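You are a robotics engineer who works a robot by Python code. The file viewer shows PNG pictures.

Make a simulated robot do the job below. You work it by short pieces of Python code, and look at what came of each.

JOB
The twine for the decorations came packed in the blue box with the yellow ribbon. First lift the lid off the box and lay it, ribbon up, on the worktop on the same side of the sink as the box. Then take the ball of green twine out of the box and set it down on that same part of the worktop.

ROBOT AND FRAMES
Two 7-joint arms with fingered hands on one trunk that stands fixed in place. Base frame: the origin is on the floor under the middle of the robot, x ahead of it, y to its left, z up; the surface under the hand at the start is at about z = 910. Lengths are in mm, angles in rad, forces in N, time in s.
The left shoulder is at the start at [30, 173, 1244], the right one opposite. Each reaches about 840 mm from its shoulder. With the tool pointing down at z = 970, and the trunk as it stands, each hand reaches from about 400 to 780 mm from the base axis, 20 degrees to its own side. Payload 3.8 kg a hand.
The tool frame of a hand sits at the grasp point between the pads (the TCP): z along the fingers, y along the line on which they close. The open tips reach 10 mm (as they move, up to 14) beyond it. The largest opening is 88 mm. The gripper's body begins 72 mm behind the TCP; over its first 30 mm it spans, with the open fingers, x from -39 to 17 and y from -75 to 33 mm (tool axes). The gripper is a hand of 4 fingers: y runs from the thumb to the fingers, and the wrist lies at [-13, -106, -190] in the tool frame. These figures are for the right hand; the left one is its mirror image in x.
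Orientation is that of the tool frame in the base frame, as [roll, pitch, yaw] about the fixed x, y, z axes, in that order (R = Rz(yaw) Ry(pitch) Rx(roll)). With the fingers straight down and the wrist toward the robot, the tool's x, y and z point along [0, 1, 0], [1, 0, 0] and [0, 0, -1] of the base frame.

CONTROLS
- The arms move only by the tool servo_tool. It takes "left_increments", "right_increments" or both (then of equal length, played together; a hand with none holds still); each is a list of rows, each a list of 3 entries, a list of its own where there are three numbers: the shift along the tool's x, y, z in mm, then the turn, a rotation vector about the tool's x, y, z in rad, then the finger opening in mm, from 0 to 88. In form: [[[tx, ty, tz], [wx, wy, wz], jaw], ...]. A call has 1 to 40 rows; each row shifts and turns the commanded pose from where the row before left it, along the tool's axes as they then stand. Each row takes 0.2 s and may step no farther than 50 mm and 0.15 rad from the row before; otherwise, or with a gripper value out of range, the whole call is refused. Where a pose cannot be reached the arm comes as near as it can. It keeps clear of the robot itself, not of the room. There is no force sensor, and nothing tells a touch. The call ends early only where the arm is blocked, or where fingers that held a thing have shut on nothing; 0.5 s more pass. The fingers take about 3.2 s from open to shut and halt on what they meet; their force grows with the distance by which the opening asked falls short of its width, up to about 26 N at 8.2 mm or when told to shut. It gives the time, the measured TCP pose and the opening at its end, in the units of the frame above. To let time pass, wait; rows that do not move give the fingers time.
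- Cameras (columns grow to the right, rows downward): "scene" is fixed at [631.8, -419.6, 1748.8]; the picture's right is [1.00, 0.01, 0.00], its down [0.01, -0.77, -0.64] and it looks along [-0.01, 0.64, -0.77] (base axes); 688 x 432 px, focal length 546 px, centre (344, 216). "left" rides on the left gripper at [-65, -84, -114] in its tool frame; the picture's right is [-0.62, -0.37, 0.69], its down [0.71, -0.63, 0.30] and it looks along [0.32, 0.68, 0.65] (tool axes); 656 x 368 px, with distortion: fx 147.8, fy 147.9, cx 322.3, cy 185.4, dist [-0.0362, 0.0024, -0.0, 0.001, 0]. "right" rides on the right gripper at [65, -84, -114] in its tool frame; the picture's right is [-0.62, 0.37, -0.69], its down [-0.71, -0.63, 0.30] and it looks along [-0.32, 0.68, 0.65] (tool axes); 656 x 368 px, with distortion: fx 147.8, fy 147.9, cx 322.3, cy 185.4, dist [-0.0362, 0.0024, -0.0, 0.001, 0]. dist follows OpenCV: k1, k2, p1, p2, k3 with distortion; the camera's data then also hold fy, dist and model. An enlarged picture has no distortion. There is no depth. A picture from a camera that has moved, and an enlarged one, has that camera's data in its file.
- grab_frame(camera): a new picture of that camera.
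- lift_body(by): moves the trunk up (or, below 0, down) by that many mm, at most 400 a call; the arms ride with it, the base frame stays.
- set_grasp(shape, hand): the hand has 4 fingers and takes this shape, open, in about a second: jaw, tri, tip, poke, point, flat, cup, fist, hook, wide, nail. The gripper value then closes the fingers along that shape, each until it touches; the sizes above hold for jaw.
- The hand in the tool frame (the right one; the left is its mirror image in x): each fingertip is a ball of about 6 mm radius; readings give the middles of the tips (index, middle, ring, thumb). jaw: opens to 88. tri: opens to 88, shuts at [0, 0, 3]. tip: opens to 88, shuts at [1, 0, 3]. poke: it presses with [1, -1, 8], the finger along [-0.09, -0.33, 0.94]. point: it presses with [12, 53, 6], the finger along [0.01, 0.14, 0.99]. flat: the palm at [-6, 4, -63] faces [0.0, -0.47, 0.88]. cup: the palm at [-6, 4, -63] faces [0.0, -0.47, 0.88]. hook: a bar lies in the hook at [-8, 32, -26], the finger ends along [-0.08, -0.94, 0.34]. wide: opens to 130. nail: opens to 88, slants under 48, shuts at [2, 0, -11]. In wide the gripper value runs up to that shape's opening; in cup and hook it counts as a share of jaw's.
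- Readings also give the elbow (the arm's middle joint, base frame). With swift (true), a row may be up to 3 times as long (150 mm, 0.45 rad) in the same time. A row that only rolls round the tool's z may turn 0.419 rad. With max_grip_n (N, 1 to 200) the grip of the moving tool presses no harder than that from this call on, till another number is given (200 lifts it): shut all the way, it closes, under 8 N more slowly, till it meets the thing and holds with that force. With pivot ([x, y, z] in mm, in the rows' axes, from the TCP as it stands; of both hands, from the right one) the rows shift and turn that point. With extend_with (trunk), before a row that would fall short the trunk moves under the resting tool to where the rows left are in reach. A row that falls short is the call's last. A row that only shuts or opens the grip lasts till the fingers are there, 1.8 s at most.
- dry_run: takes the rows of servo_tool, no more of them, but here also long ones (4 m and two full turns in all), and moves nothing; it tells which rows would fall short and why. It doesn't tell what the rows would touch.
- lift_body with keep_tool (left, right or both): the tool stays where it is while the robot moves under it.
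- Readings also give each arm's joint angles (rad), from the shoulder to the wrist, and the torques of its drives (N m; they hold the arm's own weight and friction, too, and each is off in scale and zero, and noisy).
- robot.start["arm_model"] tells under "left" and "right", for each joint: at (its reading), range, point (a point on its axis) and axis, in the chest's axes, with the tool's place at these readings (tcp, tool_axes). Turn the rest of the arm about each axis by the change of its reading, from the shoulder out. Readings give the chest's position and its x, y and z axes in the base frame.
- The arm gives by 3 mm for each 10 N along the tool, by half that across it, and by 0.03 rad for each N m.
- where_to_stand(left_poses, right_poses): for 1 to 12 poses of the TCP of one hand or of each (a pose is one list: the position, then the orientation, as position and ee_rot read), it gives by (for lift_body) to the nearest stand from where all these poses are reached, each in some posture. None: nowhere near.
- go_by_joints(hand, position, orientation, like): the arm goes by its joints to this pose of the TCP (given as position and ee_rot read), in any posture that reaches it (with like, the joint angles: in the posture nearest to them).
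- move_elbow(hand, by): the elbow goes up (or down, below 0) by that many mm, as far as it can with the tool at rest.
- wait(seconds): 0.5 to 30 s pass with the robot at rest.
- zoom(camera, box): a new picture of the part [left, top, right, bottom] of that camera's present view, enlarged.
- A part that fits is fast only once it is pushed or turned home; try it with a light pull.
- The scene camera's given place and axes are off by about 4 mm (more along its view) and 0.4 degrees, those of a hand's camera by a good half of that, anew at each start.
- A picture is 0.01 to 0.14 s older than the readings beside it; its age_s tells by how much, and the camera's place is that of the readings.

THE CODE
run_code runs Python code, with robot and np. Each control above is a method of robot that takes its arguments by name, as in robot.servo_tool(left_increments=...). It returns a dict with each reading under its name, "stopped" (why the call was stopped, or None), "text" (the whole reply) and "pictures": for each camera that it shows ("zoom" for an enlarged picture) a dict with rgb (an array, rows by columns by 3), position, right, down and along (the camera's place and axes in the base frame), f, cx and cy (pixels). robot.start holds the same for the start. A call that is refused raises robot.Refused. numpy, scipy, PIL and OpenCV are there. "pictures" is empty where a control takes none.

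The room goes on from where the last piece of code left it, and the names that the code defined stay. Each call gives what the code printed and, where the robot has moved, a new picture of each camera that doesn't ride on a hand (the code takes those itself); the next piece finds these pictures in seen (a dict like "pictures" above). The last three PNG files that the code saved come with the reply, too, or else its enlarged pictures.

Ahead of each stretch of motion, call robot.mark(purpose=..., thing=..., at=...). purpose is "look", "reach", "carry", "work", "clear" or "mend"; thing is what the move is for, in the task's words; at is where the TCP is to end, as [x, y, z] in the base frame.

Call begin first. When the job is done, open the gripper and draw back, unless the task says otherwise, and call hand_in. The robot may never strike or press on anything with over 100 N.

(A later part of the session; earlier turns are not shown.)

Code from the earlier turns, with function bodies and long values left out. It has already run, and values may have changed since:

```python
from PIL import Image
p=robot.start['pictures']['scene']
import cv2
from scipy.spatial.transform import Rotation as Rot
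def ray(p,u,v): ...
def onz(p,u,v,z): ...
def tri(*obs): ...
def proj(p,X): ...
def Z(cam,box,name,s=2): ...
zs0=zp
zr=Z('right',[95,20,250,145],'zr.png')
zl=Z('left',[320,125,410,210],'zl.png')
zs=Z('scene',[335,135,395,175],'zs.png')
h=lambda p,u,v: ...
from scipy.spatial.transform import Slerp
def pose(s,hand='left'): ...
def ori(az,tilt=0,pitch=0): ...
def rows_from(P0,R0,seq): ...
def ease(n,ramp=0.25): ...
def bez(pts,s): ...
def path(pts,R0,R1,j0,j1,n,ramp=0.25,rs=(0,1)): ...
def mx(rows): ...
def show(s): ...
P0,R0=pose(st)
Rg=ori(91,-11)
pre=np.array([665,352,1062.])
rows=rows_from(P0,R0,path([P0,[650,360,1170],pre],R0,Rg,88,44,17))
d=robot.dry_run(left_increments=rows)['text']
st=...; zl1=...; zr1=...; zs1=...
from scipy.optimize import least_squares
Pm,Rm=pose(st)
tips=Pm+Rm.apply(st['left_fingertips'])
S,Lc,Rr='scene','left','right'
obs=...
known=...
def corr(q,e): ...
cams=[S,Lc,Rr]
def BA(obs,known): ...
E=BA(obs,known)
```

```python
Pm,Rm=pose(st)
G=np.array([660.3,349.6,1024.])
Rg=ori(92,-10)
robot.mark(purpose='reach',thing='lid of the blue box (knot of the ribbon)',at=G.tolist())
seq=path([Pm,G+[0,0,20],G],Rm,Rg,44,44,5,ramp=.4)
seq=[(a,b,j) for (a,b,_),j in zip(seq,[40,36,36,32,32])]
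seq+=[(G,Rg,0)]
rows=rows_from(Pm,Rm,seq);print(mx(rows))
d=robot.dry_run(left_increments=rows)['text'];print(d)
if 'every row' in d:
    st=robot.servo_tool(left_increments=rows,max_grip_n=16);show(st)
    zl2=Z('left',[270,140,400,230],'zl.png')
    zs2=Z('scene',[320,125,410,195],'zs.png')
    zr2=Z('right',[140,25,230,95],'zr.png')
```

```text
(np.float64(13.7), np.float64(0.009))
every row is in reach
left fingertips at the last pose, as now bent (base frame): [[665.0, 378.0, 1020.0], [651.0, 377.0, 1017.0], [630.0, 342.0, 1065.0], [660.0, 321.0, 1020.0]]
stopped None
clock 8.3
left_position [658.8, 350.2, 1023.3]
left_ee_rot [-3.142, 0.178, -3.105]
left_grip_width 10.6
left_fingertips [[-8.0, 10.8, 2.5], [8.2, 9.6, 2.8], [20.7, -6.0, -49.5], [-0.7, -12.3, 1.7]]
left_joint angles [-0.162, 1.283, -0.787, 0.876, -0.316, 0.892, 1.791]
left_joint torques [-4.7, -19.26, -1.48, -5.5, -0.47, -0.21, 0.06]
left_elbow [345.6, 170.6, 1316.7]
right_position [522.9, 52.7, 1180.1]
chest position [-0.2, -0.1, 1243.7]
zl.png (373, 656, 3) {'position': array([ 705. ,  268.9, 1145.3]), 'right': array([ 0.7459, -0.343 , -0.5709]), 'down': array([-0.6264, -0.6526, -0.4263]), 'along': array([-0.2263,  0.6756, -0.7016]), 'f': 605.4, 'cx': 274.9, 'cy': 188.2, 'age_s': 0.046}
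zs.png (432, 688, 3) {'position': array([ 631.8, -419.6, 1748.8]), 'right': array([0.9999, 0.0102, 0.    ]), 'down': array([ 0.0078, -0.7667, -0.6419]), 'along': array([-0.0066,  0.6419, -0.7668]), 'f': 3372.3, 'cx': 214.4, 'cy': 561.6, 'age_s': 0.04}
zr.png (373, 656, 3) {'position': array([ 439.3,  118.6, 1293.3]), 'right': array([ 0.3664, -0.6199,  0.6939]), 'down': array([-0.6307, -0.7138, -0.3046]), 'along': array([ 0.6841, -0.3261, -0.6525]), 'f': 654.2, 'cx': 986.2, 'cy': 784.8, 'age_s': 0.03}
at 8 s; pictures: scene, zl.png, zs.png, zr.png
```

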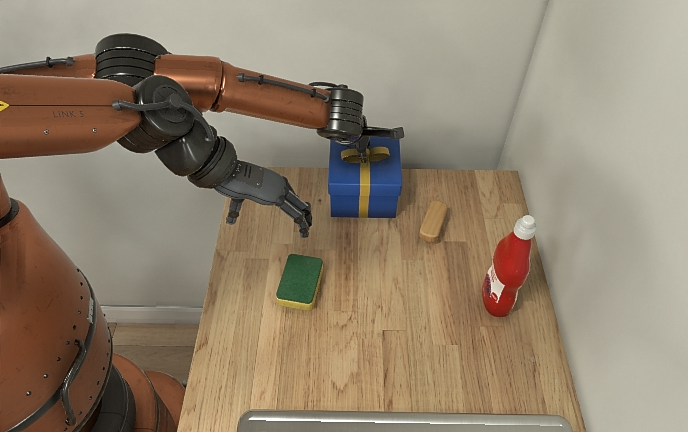

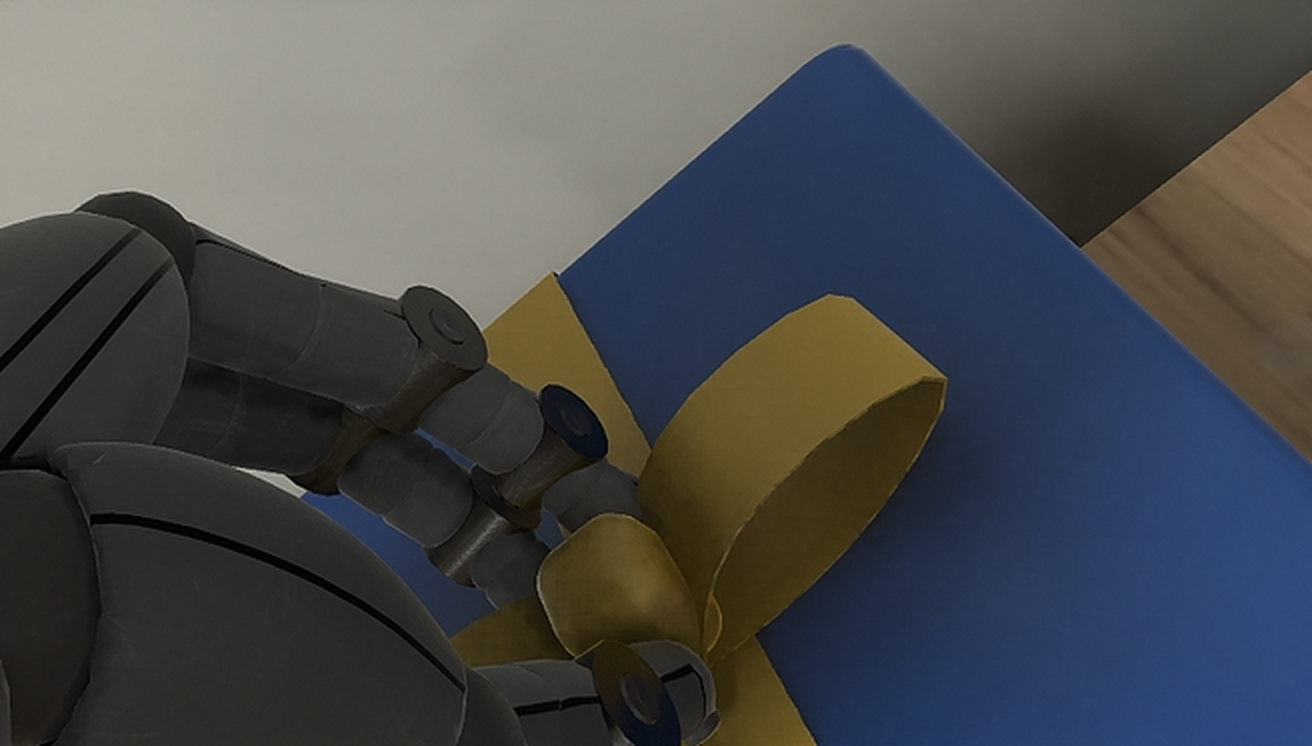

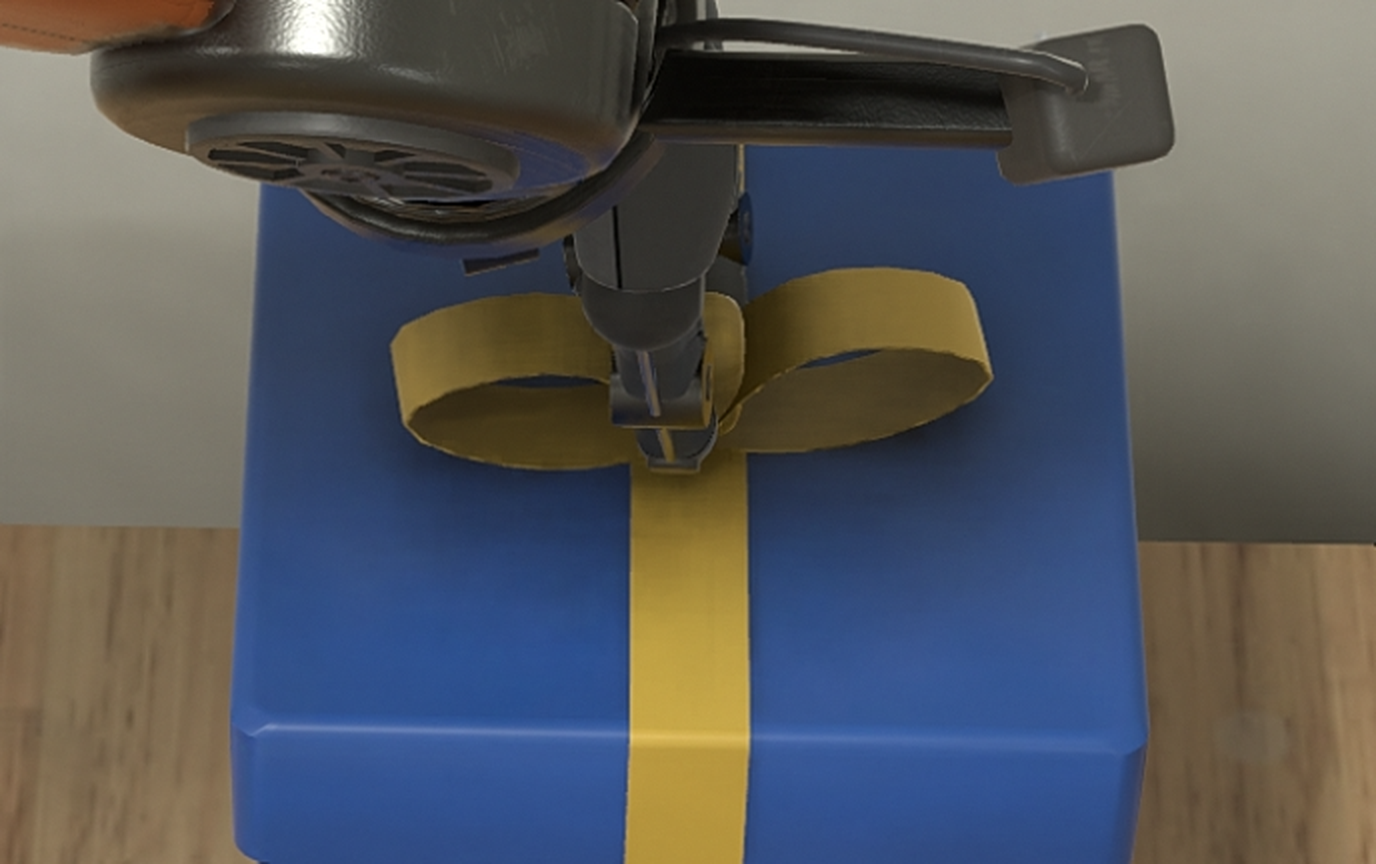

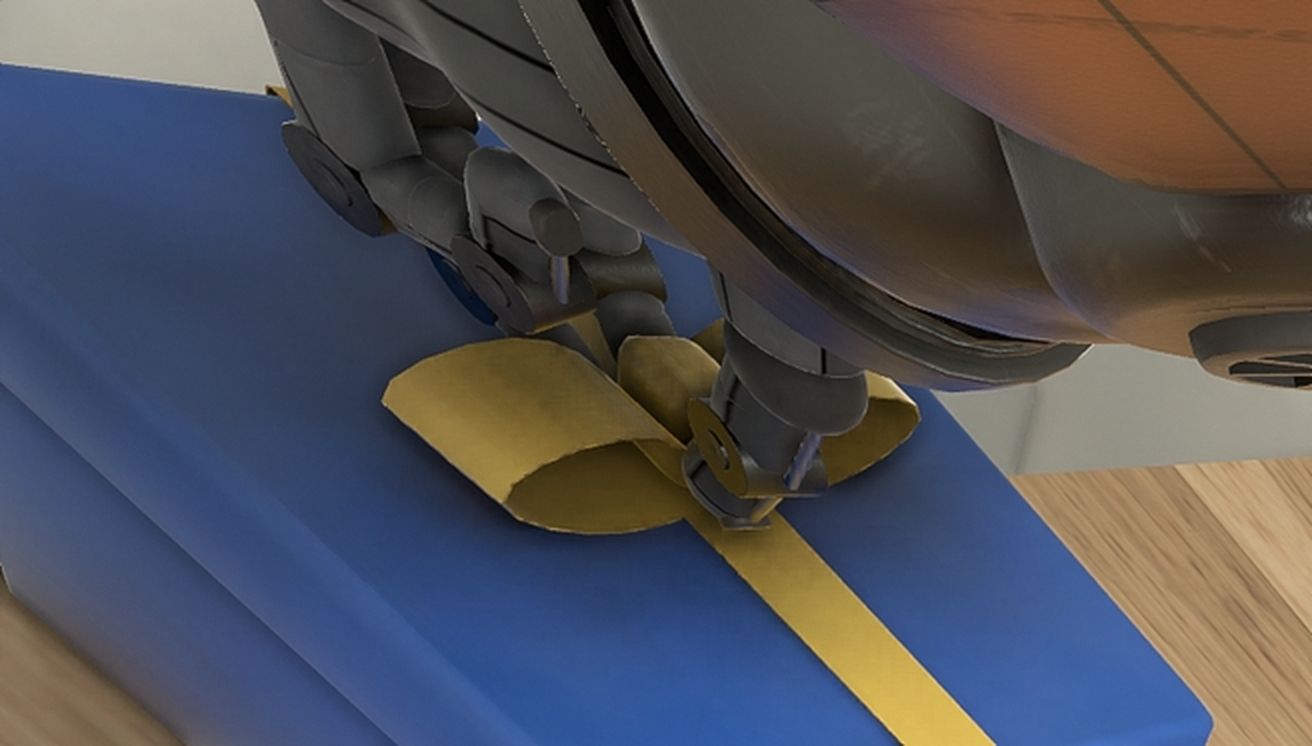

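```python
Pm,Rm=pose(st);Pgrasp=Pm.copy();Rgrasp=Rm
robot.mark(purpose='carry',thing='lid of the blue box',at=[480,315,953])
rows=rows_from(Pm,Rm,path([Pm,Pm+[0,0,52]],Rm,Rm,0,0,7,ramp=.35));print(mx(rows))
d=robot.dry_run(left_increments=rows)['text'];print(d)
if 'every row' in d:
    st=robot.servo_tool(left_increments=rows);show(st)
    zl3=Z('left',[270,140,400,230],'zl.png')
    zs3=Z('scene',[300,105,430,225],'zs.png')
    zr3=Z('right',[95,0,260,145],'zr.png')
```

```text
(np.float64(11.2), np.float64(0.0))
every row is in reach
left fingertips at the last pose, as now bent (base frame): [[667.0, 361.0, 1073.0], [651.0, 359.0, 1070.0], [630.0, 342.0, 1120.0], [661.0, 338.0, 1073.0]]
stopped None
clock 10.0
left_position [659.4, 349.4, 1074.5]
left_ee_rot [-3.142, 0.178, -3.105]
left_grip_width 9.4
left_fingertips [[-7.2, 11.0, 3.2], [6.8, 10.2, 4.1], [20.8, -3.7, -55.2], [-0.7, -12.3, 1.7]]
left_joint angles [-0.199, 1.196, -0.791, 0.887, -0.318, 0.958, 1.74]
left_joint torques [-4.78, -19.63, -1.49, -5.59, -0.54, -0.16, 0.03]
left_elbow [339.4, 173.0, 1346.1]
right_position [523.0, 52.8, 1180.0]
chest position [-0.1, 0.0, 1243.7]
zl.png (373, 656, 3) {'position': array([ 704. ,  266.7, 1197.4]), 'right': array([ 0.7447, -0.3421, -0.5731]), 'down': array([-0.6268, -0.6532, -0.4246]), 'along': array([-0.2291,  0.6754, -0.7009]), 'f': 605.4, 'cx': 274.9, 'cy': 188.2, 'age_s': 0.034}
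zs.png (432, 688, 3) {'position': array([ 631.8, -419.6, 1748.8]), 'right': array([0.9999, 0.0102, 0.    ]), 'down': array([ 0.0078, -0.7667, -0.6419]), 'along': array([-0.0066,  0.6419, -0.7668]), 'f': 1967.2, 'cx': 268.4, 'cy': 399.6, 'age_s': 0.028}
zr.png (373, 656, 3) {'position': array([ 439.4,  118.7, 1293.3]), 'right': array([ 0.3665, -0.6198,  0.6939]), 'down': array([-0.6307, -0.7138, -0.3045]), 'along': array([ 0.684 , -0.326 , -0.6525]), 'f': 321.7, 'cx': 680.6, 'cy': 461.7, 'age_s': 0.019}
at 10 s; pictures: scene, zl.png, zs.png, zr.png
```

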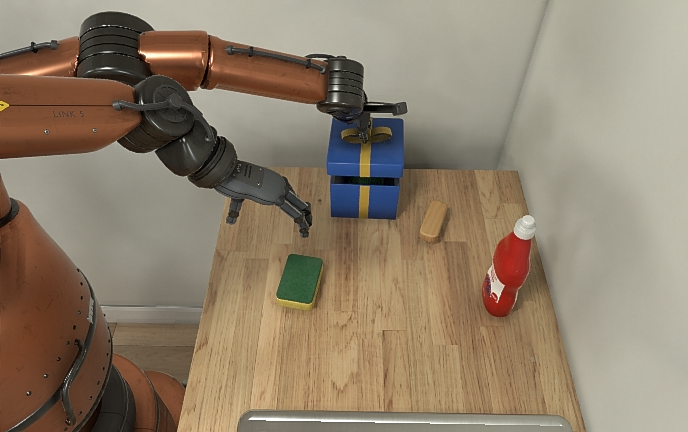

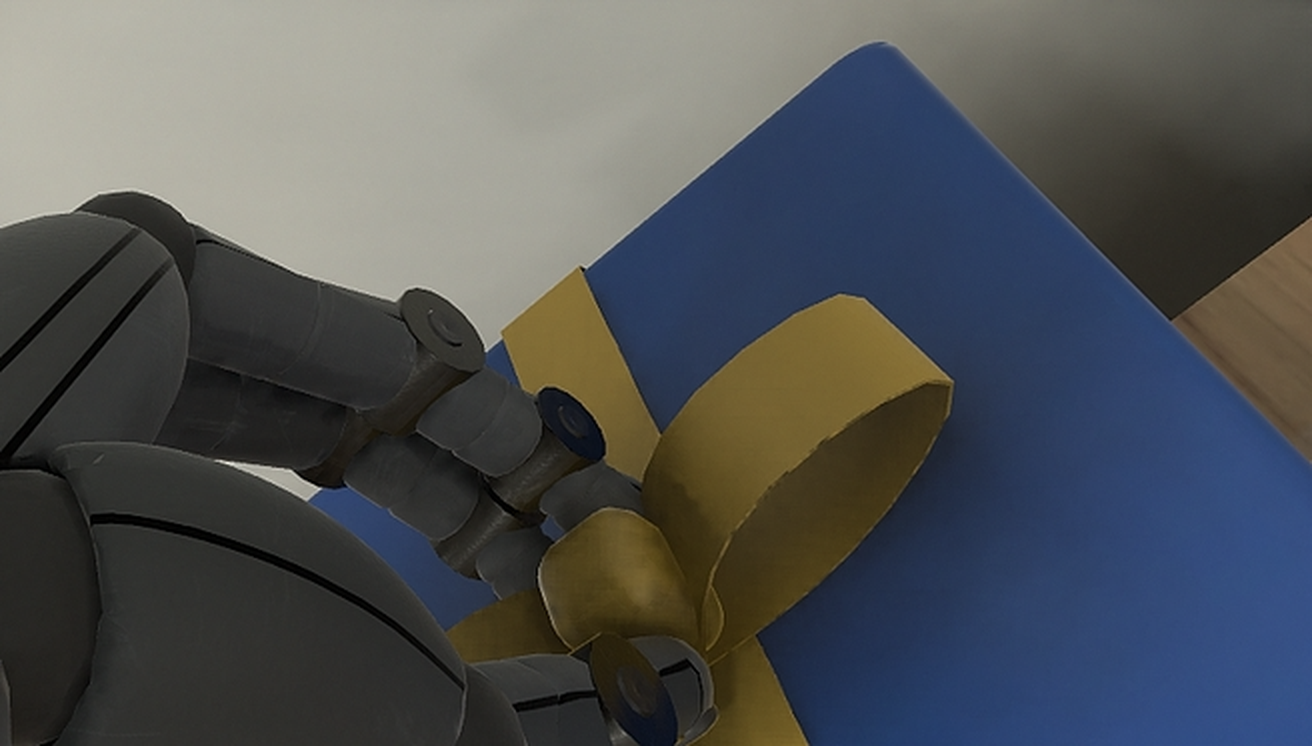

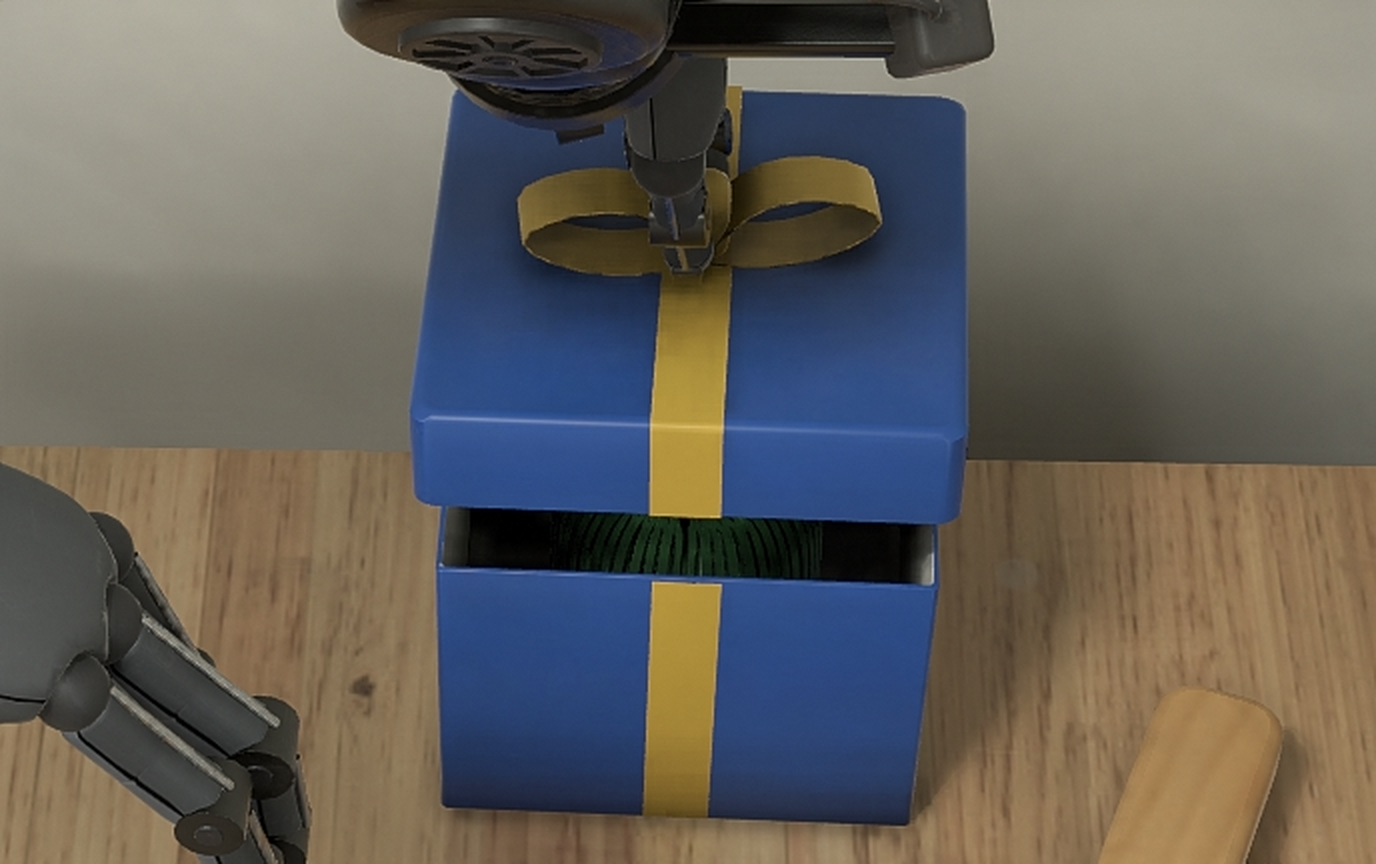

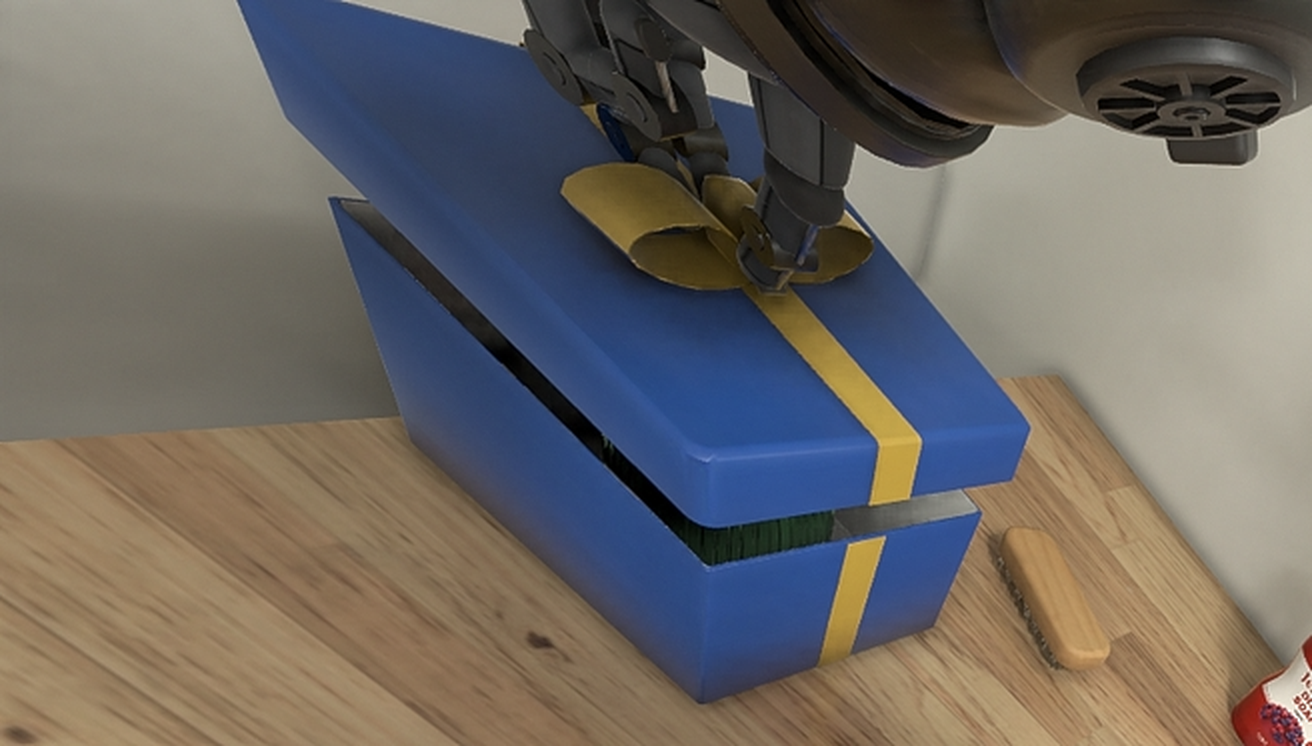

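```python
cS=lambda q:corr(q,E[S]);cR=lambda q:corr(q,E[Rr]);cL=lambda q:corr(q,E[Lc])
a,b,c=cS(zs3),cR(zr3),cL(zl3)
print('rib bottom near',tri(h(a,650,516),h(b,869,505)))
print('rib bottom far',tri(h(a,721,518),h(b,910,499)))
print('rib top near',tri(h(a,651,425),h(b,878,442)))
print('rib +y far',tri(h(a,742,87),h(c,581,266)))
print('t1',tri(h(a,525,238),h(b,630,253)))
print('t3',tri(h(a,882,217),h(b,873,243),h(c,953,383)))
print('box rim',tri(h(a,438,566),h(b,706,568)),tri(h(a,938,587),h(b,981,513)))
print('box bottom',tri(h(a,442,806),h(b,701,703)),tri(h(a,910,825),h(b,935,626)))
ps=cS(seen['scene'])
for n,uv,z in [('sp3',(323,258),940),('sp4',(289,254),940),('t1',(228,167),910),('t2',(180,430),910),('br',(420,238),915),('br2',(433,201),935)]: print(n,onz(ps,*uv,z).round())
```

```text
rib bottom near (array([ 650.8,  278.2, 1035.5]), [0.3, 0.3])
rib bottom far (array([ 668.6,  276.7, 1036.5]), [0.2, 0.2])
rib top near (array([ 650.3,  280.5, 1065.2]), [0.2, 0.2])
rib +y far (array([ 675.7,  414.9, 1060.3]), [0.4, 0.4])
t1 (array([ 618.2,  336.7, 1074.9]), [0.5, 0.5])
t3 (array([ 708.8,  344.1, 1076.7]), [0.7, 0.9, 1.4])
box rim (array([ 596.4,  285.9, 1007.8]), [0.0, 0.0]) (array([ 725.9,  282.5, 1005.7]), [0.0, 0.0])
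box bottom (array([596.1, 285.1, 912.9]), [0.6, 0.6]) (array([725.6, 280.9, 911.6]), [0.3, 0.3])
sp3 [586. 164. 940.]
sp4 [523. 172. 940.]
t1 [368. 425. 910.]
t2 [ 381. -136.  910.]
br [770. 232. 915.]
br2 [799. 311. 935.]
at 10 s; pictures: none, as the robot has not moved
```

```python
Pm,Rm=pose(st)
T=np.array([478,318,951.5])
R1=Rot.from_rotvec(np.radians([2,1,0]))*Rm
seq=path([Pm,[500,322,1085],[470,318,1105],[478,318,1070],T+[0,0,3]],Rm,R1,0,0,17,ramp=.3)+[(T,R1,0)]
for q,_,_ in seq: print(q.round(),'gap x',round(596-(q[0]+74)),'gap z',round(q[2]-44-1008))
rows=rows_from(Pm,Rm,seq);print(mx(rows))
ok=all(max(596-(q[0]+74),q[2]-44-1008)>14 for q,_,_ in seq)
d=robot.dry_run(left_increments=rows)['text'];print(d,ok)
if 'every row' in d and ok:
    robot.mark(purpose='carry',thing='lid of the blue box',at=T.tolist())
    st=robot.servo_tool(left_increments=rows);show(st)
    zl4=Z('left',[270,140,400,230],'zl.png')
    zs4=Z('scene',[310,120,420,225],'zs.png')
    zr4=Z('right',[0,10,260,190],'zr.png')
```

```text
[ 657.  349. 1075.] gap x -135 gap z 23
[ 650.  348. 1075.] gap x -128 gap z 23
[ 637.  346. 1076.] gap x -115 gap z 24
[ 620.  343. 1077.] gap x -98 gap z 25
[ 599.  339. 1079.] gap x -77 gap z 27
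[ 574.  335. 1082.] gap x -52 gap z 30
[ 549.  331. 1084.] gap x -27 gap z 32
[ 524.  326. 1086.] gap x -2 gap z 34
[ 499.  322. 1083.] gap x 23 gap z 31
[ 482.  319. 1067.] gap x 40 gap z 15
[ 478.  318. 1042.] gap x 44 gap z -10
[ 478.  318. 1016.] gap x 44 gap z -36
[478. 318. 994.] gap x 44 gap z -58
[478. 318. 977.] gap x 44 gap z -75
[478. 318. 964.] gap x 44 gap z -88
[478. 318. 957.] gap x 44 gap z -95
[478. 318. 954.] gap x 44 gap z -98
[478. 318. 952.] gap x 44 gap z -100
(np.float64(25.3), np.float64(0.003))
every row is in reach
left fingertips at the last pose, as now bent (base frame): [[484.0, 329.0, 951.0], [471.0, 328.0, 948.0], [448.0, 311.0, 1003.0], [479.0, 306.0, 950.0]] True
stopped None
clock 14.6
left_position [476.9, 318.1, 952.4]
left_ee_rot [3.105, 0.159, -3.108]
left_grip_width 7.8
left_fingertips [[-10.1, 12.1, 2.9], [7.8, 6.2, 1.4], [20.8, -3.7, -55.2], [-0.1, -8.8, 1.7]]
left_joint angles [-0.419, 1.1, -0.757, 1.88, -1.103, 0.428, 2.731]
left_joint torques [-3.72, -13.8, -1.3, -2.73, -0.32, 0.19, -0.03]
left_elbow [310.5, 123.5, 1395.9]
right_position [522.8, 52.6, 1180.0]
chest position [-0.3, -0.1, 1243.7]
zl.png (373, 656, 3) {'position': array([ 524.8,  232.3, 1072.1]), 'right': array([ 0.7361, -0.3189, -0.597 ]), 'down': array([-0.6317, -0.6404, -0.4368]), 'along': array([-0.2429,  0.6987, -0.6729]), 'f': 605.4, 'cx': 274.9, 'cy': 188.2, 'age_s': 0.027}
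zs.png (432, 688, 3) {'position': array([ 631.8, -419.6, 1748.8]), 'right': array([0.9999, 0.0102, 0.    ]), 'down': array([ 0.0078, -0.7667, -0.6419]), 'along': array([-0.0066,  0.6419, -0.7668]), 'f': 2248.2, 'cx': 257.6, 'cy': 395.0, 'age_s': 0.021}
zr.png (373, 656, 3) {'position': array([ 439.2,  118.5, 1293.3]), 'right': array([ 0.3664, -0.6198,  0.6939]), 'down': array([-0.6307, -0.7138, -0.3046]), 'along': array([ 0.684 , -0.3261, -0.6525]), 'f': 263.6, 'cx': 686.7, 'cy': 363.4, 'age_s': 0.045}
at 15 s; pictures: scene, zl.png, zs.png, zr.png
```

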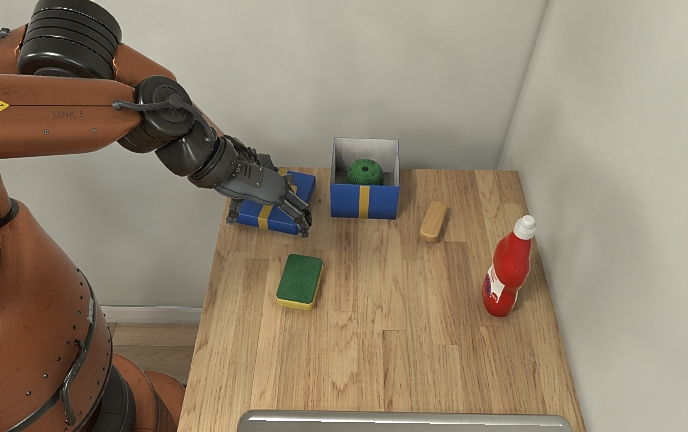

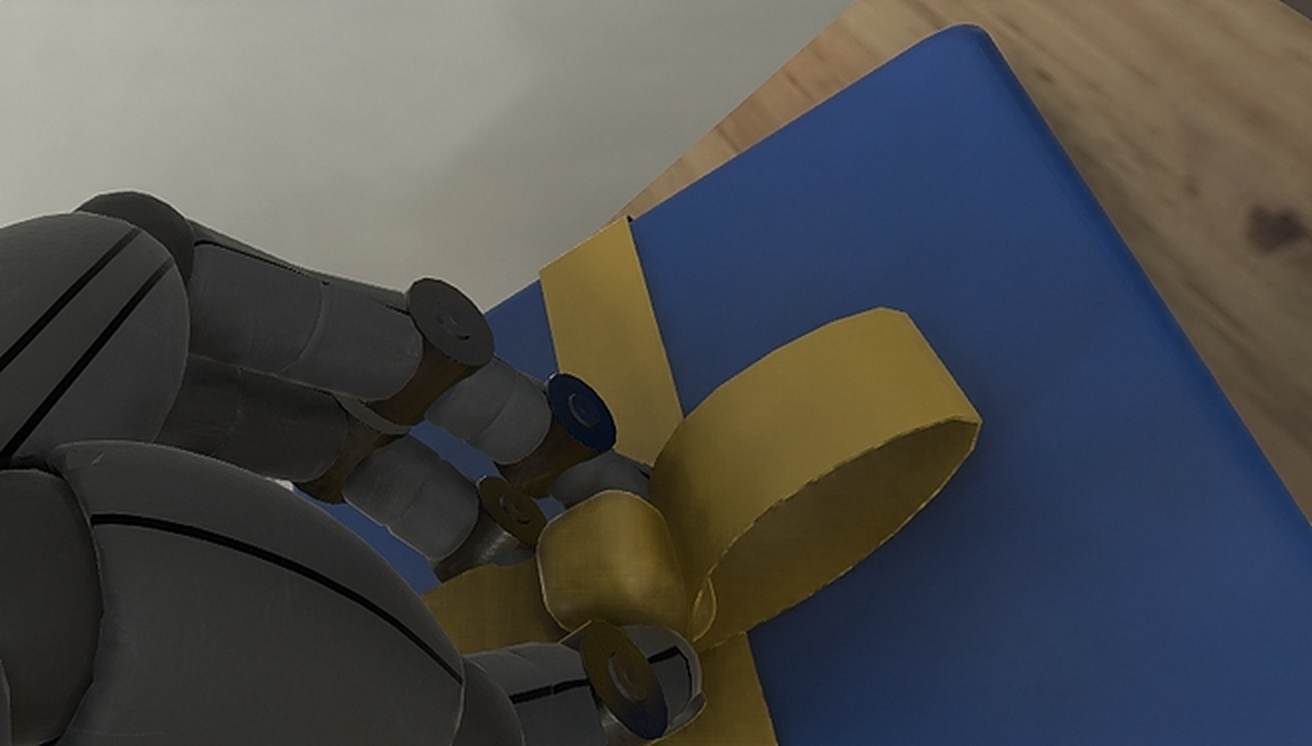

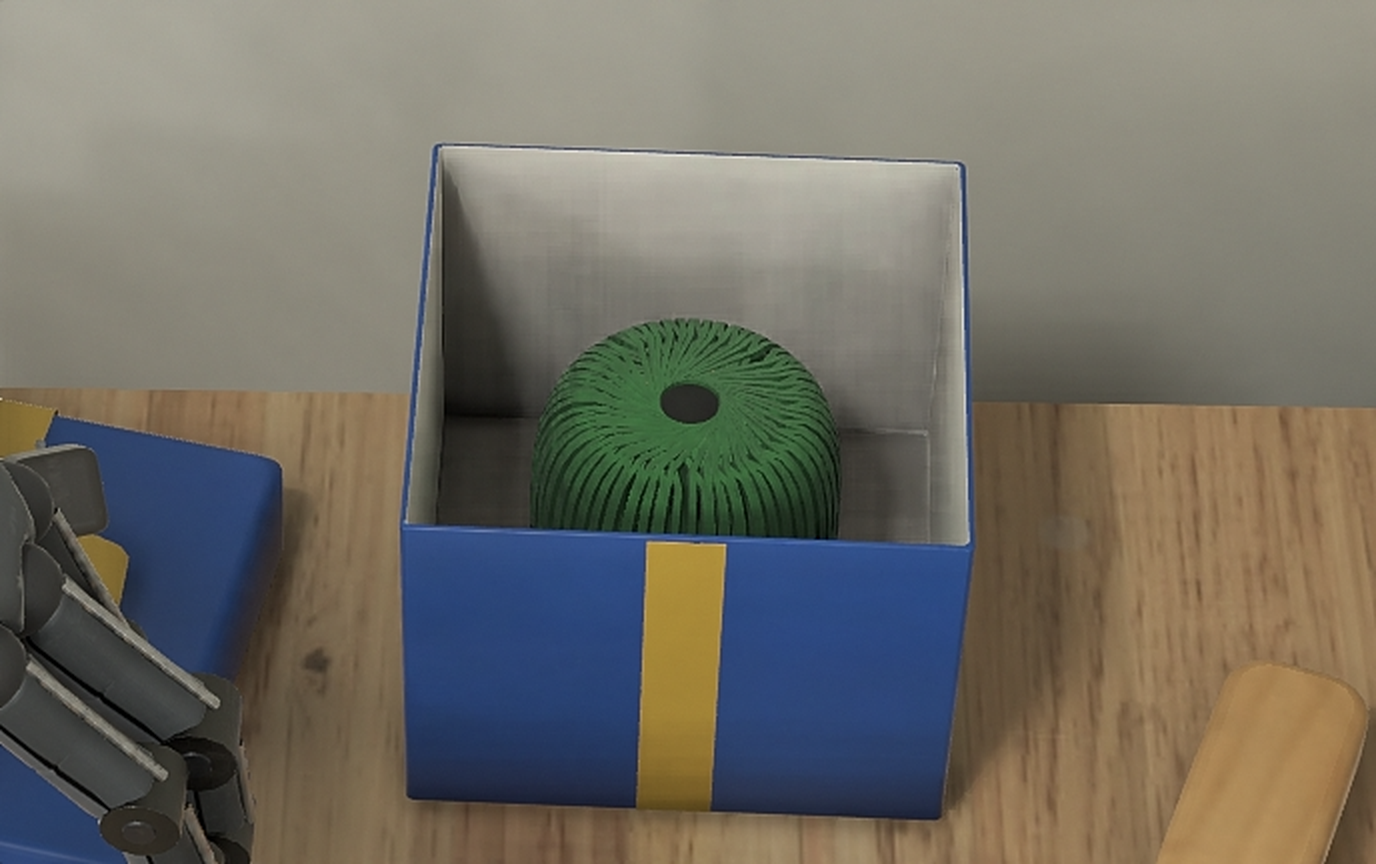

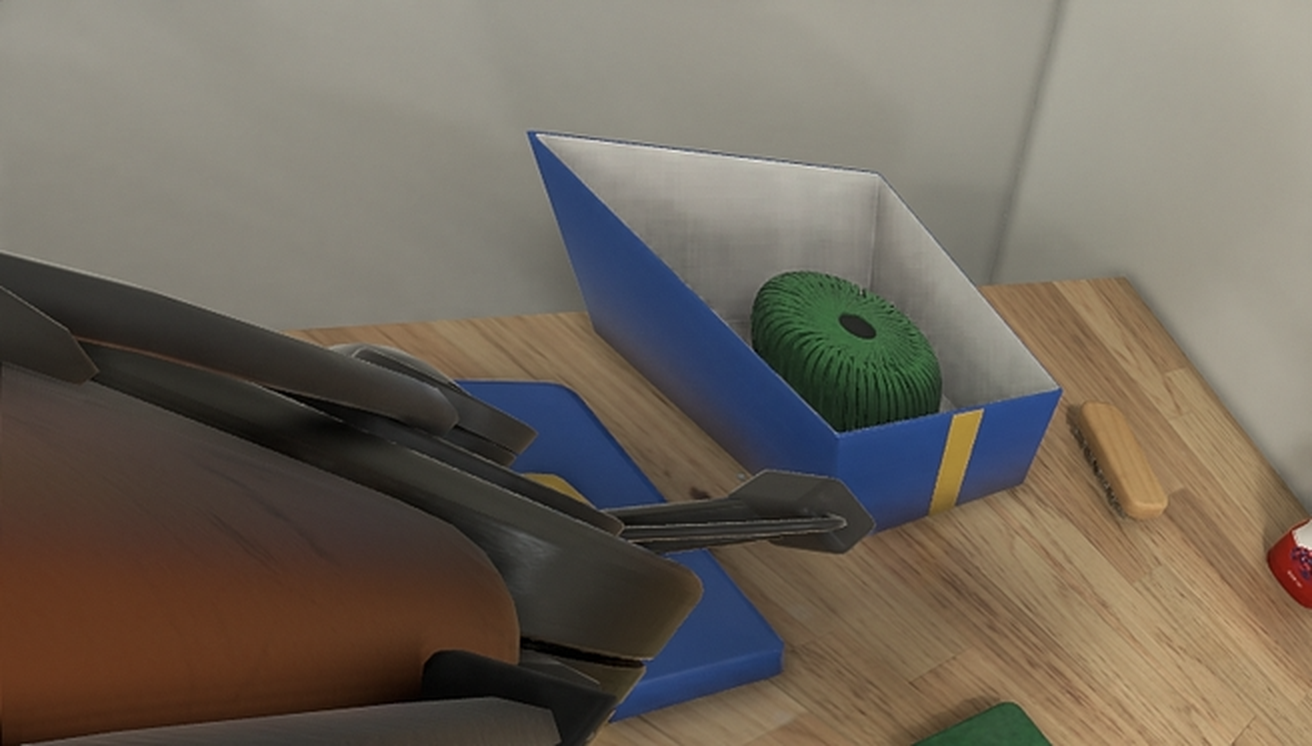

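```python
a,b,c=cS(zs4),cR(zr4),cL(zl4)
print('twine top',tri(h(a,689,403),h(b,857,326)))
rim=[tri(h(a,401,524),h(b,838,435)),tri(h(a,974,547),h(b,1062,389)),tri(h(a,965,162),h(b,880,172)),tri(h(a,434,143),h(b,528,130))]
print(rim)
print('twine sides',onz(a,531/2,505/2,950),onz(a,840/2,505/2,950))
print('floor corner',onz(a,928/2,432/2,914))
print('lid rib +y far',tri(h(a,57,408),h(c,627,215)))
print('lid corner',tri(h(a,283,461),h(c,975,18),h(b,567,383)))
zs5=Z('scene',[220,160,330,245],'zs.png')
zl5=Z('left',[350,130,540,340],'zl.png')
r=robot.grab_frame(camera='right')['pictures']['right'];Image.fromarray(r['rgb']).resize((1312,736),Image.LANCZOS).save('r.png')
```

```text
twine top (array([662.8, 348.1, 985.5]), [0.1, 0.1])
[(array([ 596.2,  285. , 1008.9]), [0.2, 0.2]), (array([ 726.1,  282.5, 1006.1]), [0.3, 0.3]), (array([ 730.3,  410.5, 1007.1]), [0.0, 0.0]), (array([ 600.3,  413.2, 1008.9]), [0.2, 0.2])]
twine sides [625.05683324 347.6351986  950.        ] [700.91565278 348.79219138 950.        ]
floor corner [727.79732589 410.02858589 914.        ]
lid rib +y far (array([502.8, 400.5, 928.9]), [0.1, 0.1])
lid corner (array([563. , 371.3, 939.2]), [0.8, 1.2, 0.4])
zs.png (432, 688, 3) {'position': array([ 631.8, -419.6, 1748.8]), 'right': array([0.9999, 0.0102, 0.    ]), 'down': array([ 0.0078, -0.7667, -0.6419]), 'along': array([-0.0066,  0.6419, -0.7668]), 'f': 2777.2, 'cx': 694.7, 'cy': 284.6, 'age_s': 0.021}
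zl.png (373, 656, 3) {'position': array([ 524.8,  232.3, 1072.1]), 'right': array([ 0.7361, -0.3189, -0.597 ]), 'down': array([-0.6317, -0.6404, -0.4368]), 'along': array([-0.2429,  0.6987, -0.6729]), 'f': 237.2, 'cx': 111.2, 'cy': 96.2, 'age_s': 0.027}
at 15 s; pictures: zs.png, zl.png, r.png
```

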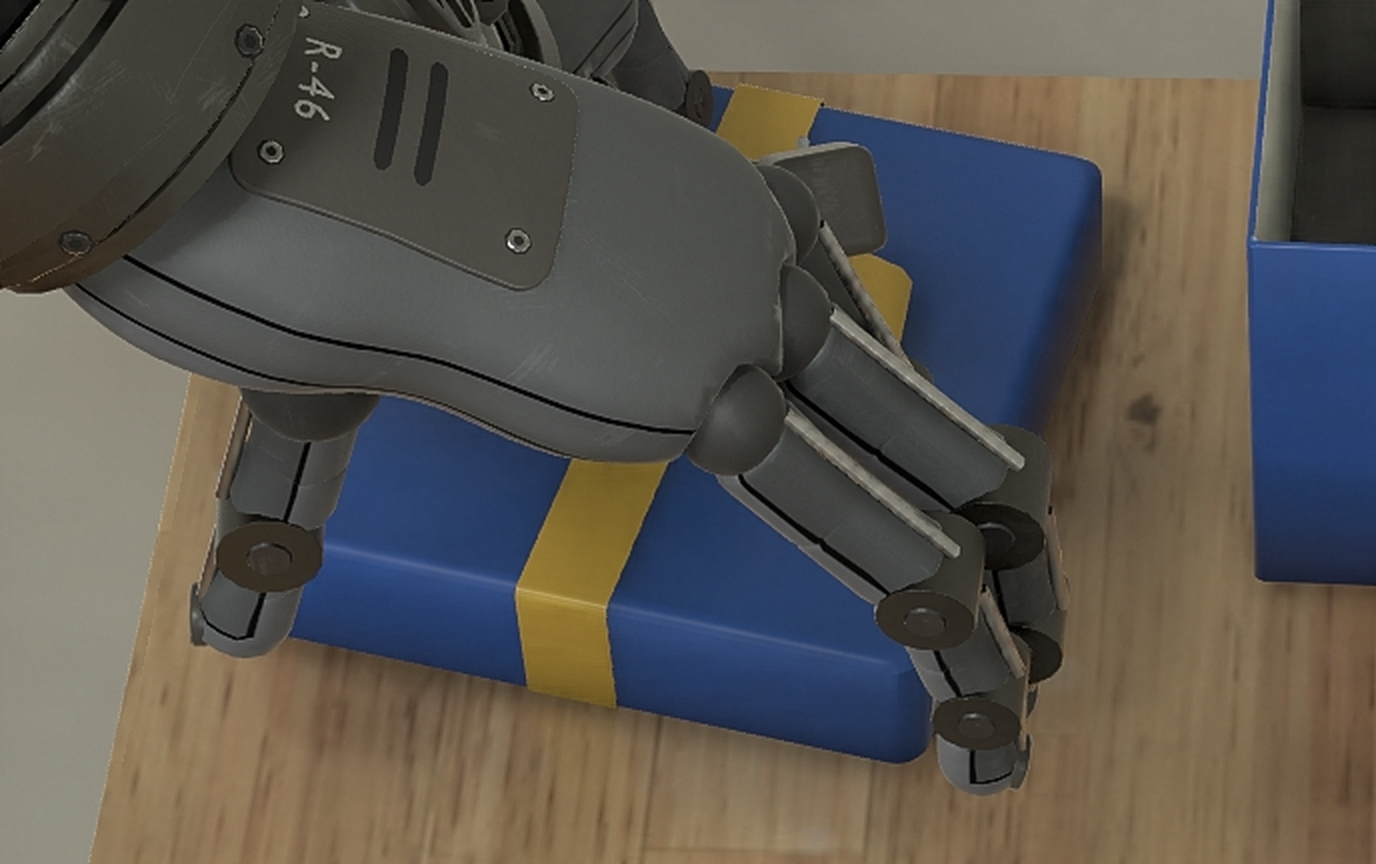

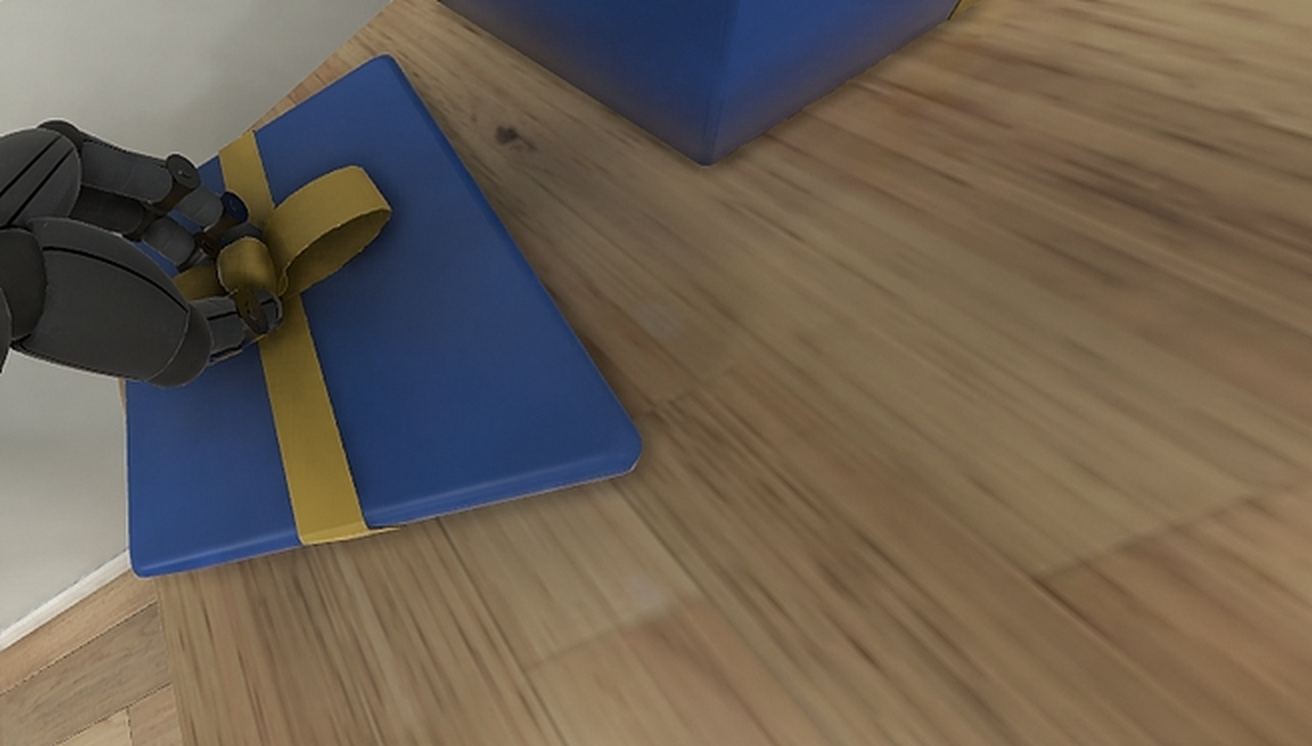

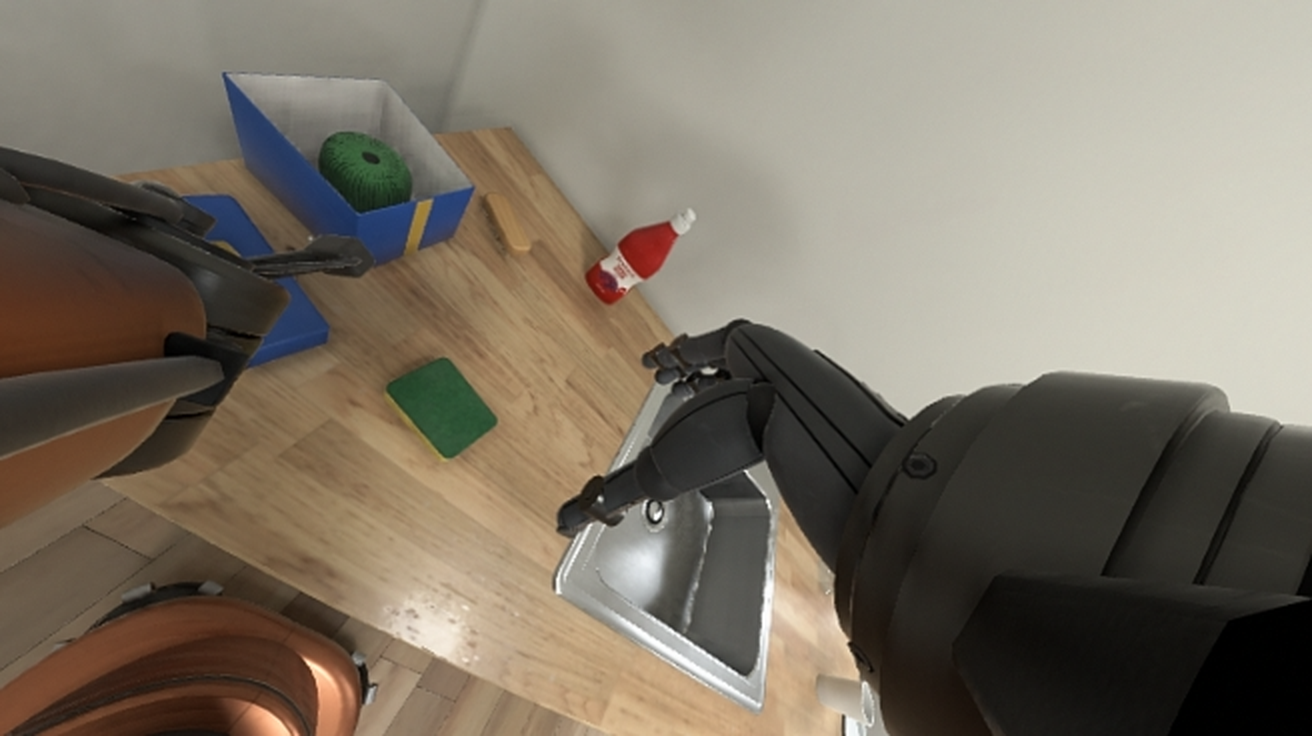

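```python
a5,c5=cS(zs5),cL(zl5)
print('lid ribbon front top',tri(h(a5,516,588),h(c5,302,541)),tri(h(a5,607,605),h(c5,366,524)))
print('lid ribbon on z=941', onz(a5,516/2,588/2,941),onz(c5,302/2,541/2,941), onz(a5,824/2,100/2,941),onz(c5,254/2,130/2,941))
print('lid front corner',tri(h(a5,925,668),h(cR(zr4),783,647),h(c5,643,446)))
# ring finger in tri (from the pre-grasp pictures)
Pp=np.array([666.3,351.4,1064.4]);Rp=Rot.from_euler('xyz',[-3.141,0.192,-3.128])
X=tri(h(cS(zs1),545,215),h(cR(zr1),585,118));print('ring joint',X,Rp.inv().apply(X[0]-Pp))
Pr,Rr_=pose(st,'right')
def toolplane(q,u,v,x):
    o,d=ray(q,u/2,v/2);o=Rr_.inv().apply(o-Pr);d=Rr_.inv().apply(d);return (o+d*(x-o[0])/d[0]).round(1)
for n,u,v,x in [('th tip',245,612,0),('th IP',268,557,-7),('th MCP',310,375,0),('ring tip',980,755,-23),('ring DIP',975,722,-31),('ring PIP',923,622,-34),('ring MCP',738,420,-28),('mid DIP',1020,655,-16),('mid PIP',995,535,-17)]:
    print(n,toolplane(a5,u,v,x))
# twine outline fit
zt=robot.zoom(camera='scene',box=[340,150,392,192])['pictures']['zoom'];at=cS(zt)
im=zt['rgb'].copy()
for n_,col in [(2,(255,0,0)),(3,(255,255,0))]:
    pts=[]
    for t in np.linspace(-np.pi/2,np.pi/2,41):
        r_=38*abs(np.cos(t))**(2/n_);z_=950+36*np.sign(t)*abs(np.sin(t))**(2/n_)
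        for ph in np.linspace(0,2*np.pi,60): pts.append(proj(at,[663+r_*np.cos(ph),348+r_*np.sin(ph),z_]))
    cv2.polylines(im,[cv2.convexHull(np.round(pts).astype(np.int32))],True,col,1)
Image.fromarray(im).resize((1376,864),Image.LANCZOS).save('zs.png')
zr6=Z('right',[270,145,400,280],'zr.png')
```

```text
lid ribbon front top (array([458.1, 254.2, 942.8]), [1.0, 1.0]) (array([475.7, 250.6, 942.7]), [0.8, 0.8])
lid ribbon on z=941 [456.84710878 256.42573814 941.        ] [458.25771814 253.98754242 941.        ] [504.79350855 387.61805293 941.        ] [505.3772771 385.1858214 941.       ]
lid front corner (array([534.4, 240.7, 937. ]), [1.0, 0.9, 0.5])
ring joint (array([ 638.2,  346.4, 1092.5]), [0.3, 0.3]) [ 22.28570124  -4.63712831 -32.95549365]
th tip [  0.  -50.    0.8]
th IP [ -7.  -42.9 -18.9]
th MCP [ -0.  -34.3 -46.5]
ring tip [-23.   49.5   0.2]
ring DIP [-31.   50.3 -16.7]
ring PIP [-34.   45.4 -40.2]
ring MCP [-28.   24.7 -70.5]
mid DIP [-16.   54.9 -11.9]
mid PIP [-17.   53.1 -37. ]
zr.png (373, 656, 3) {'position': array([ 439.2,  118.5, 1293.3]), 'right': array([ 0.3664, -0.6198,  0.6939]), 'down': array([-0.6307, -0.7138, -0.3046]), 'along': array([ 0.684 , -0.3261, -0.6525]), 'f': 400.4, 'cx': 292.6, 'cy': 110.6, 'age_s': 0.045}
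at 15 s; pictures: zs.png, zr.png
```

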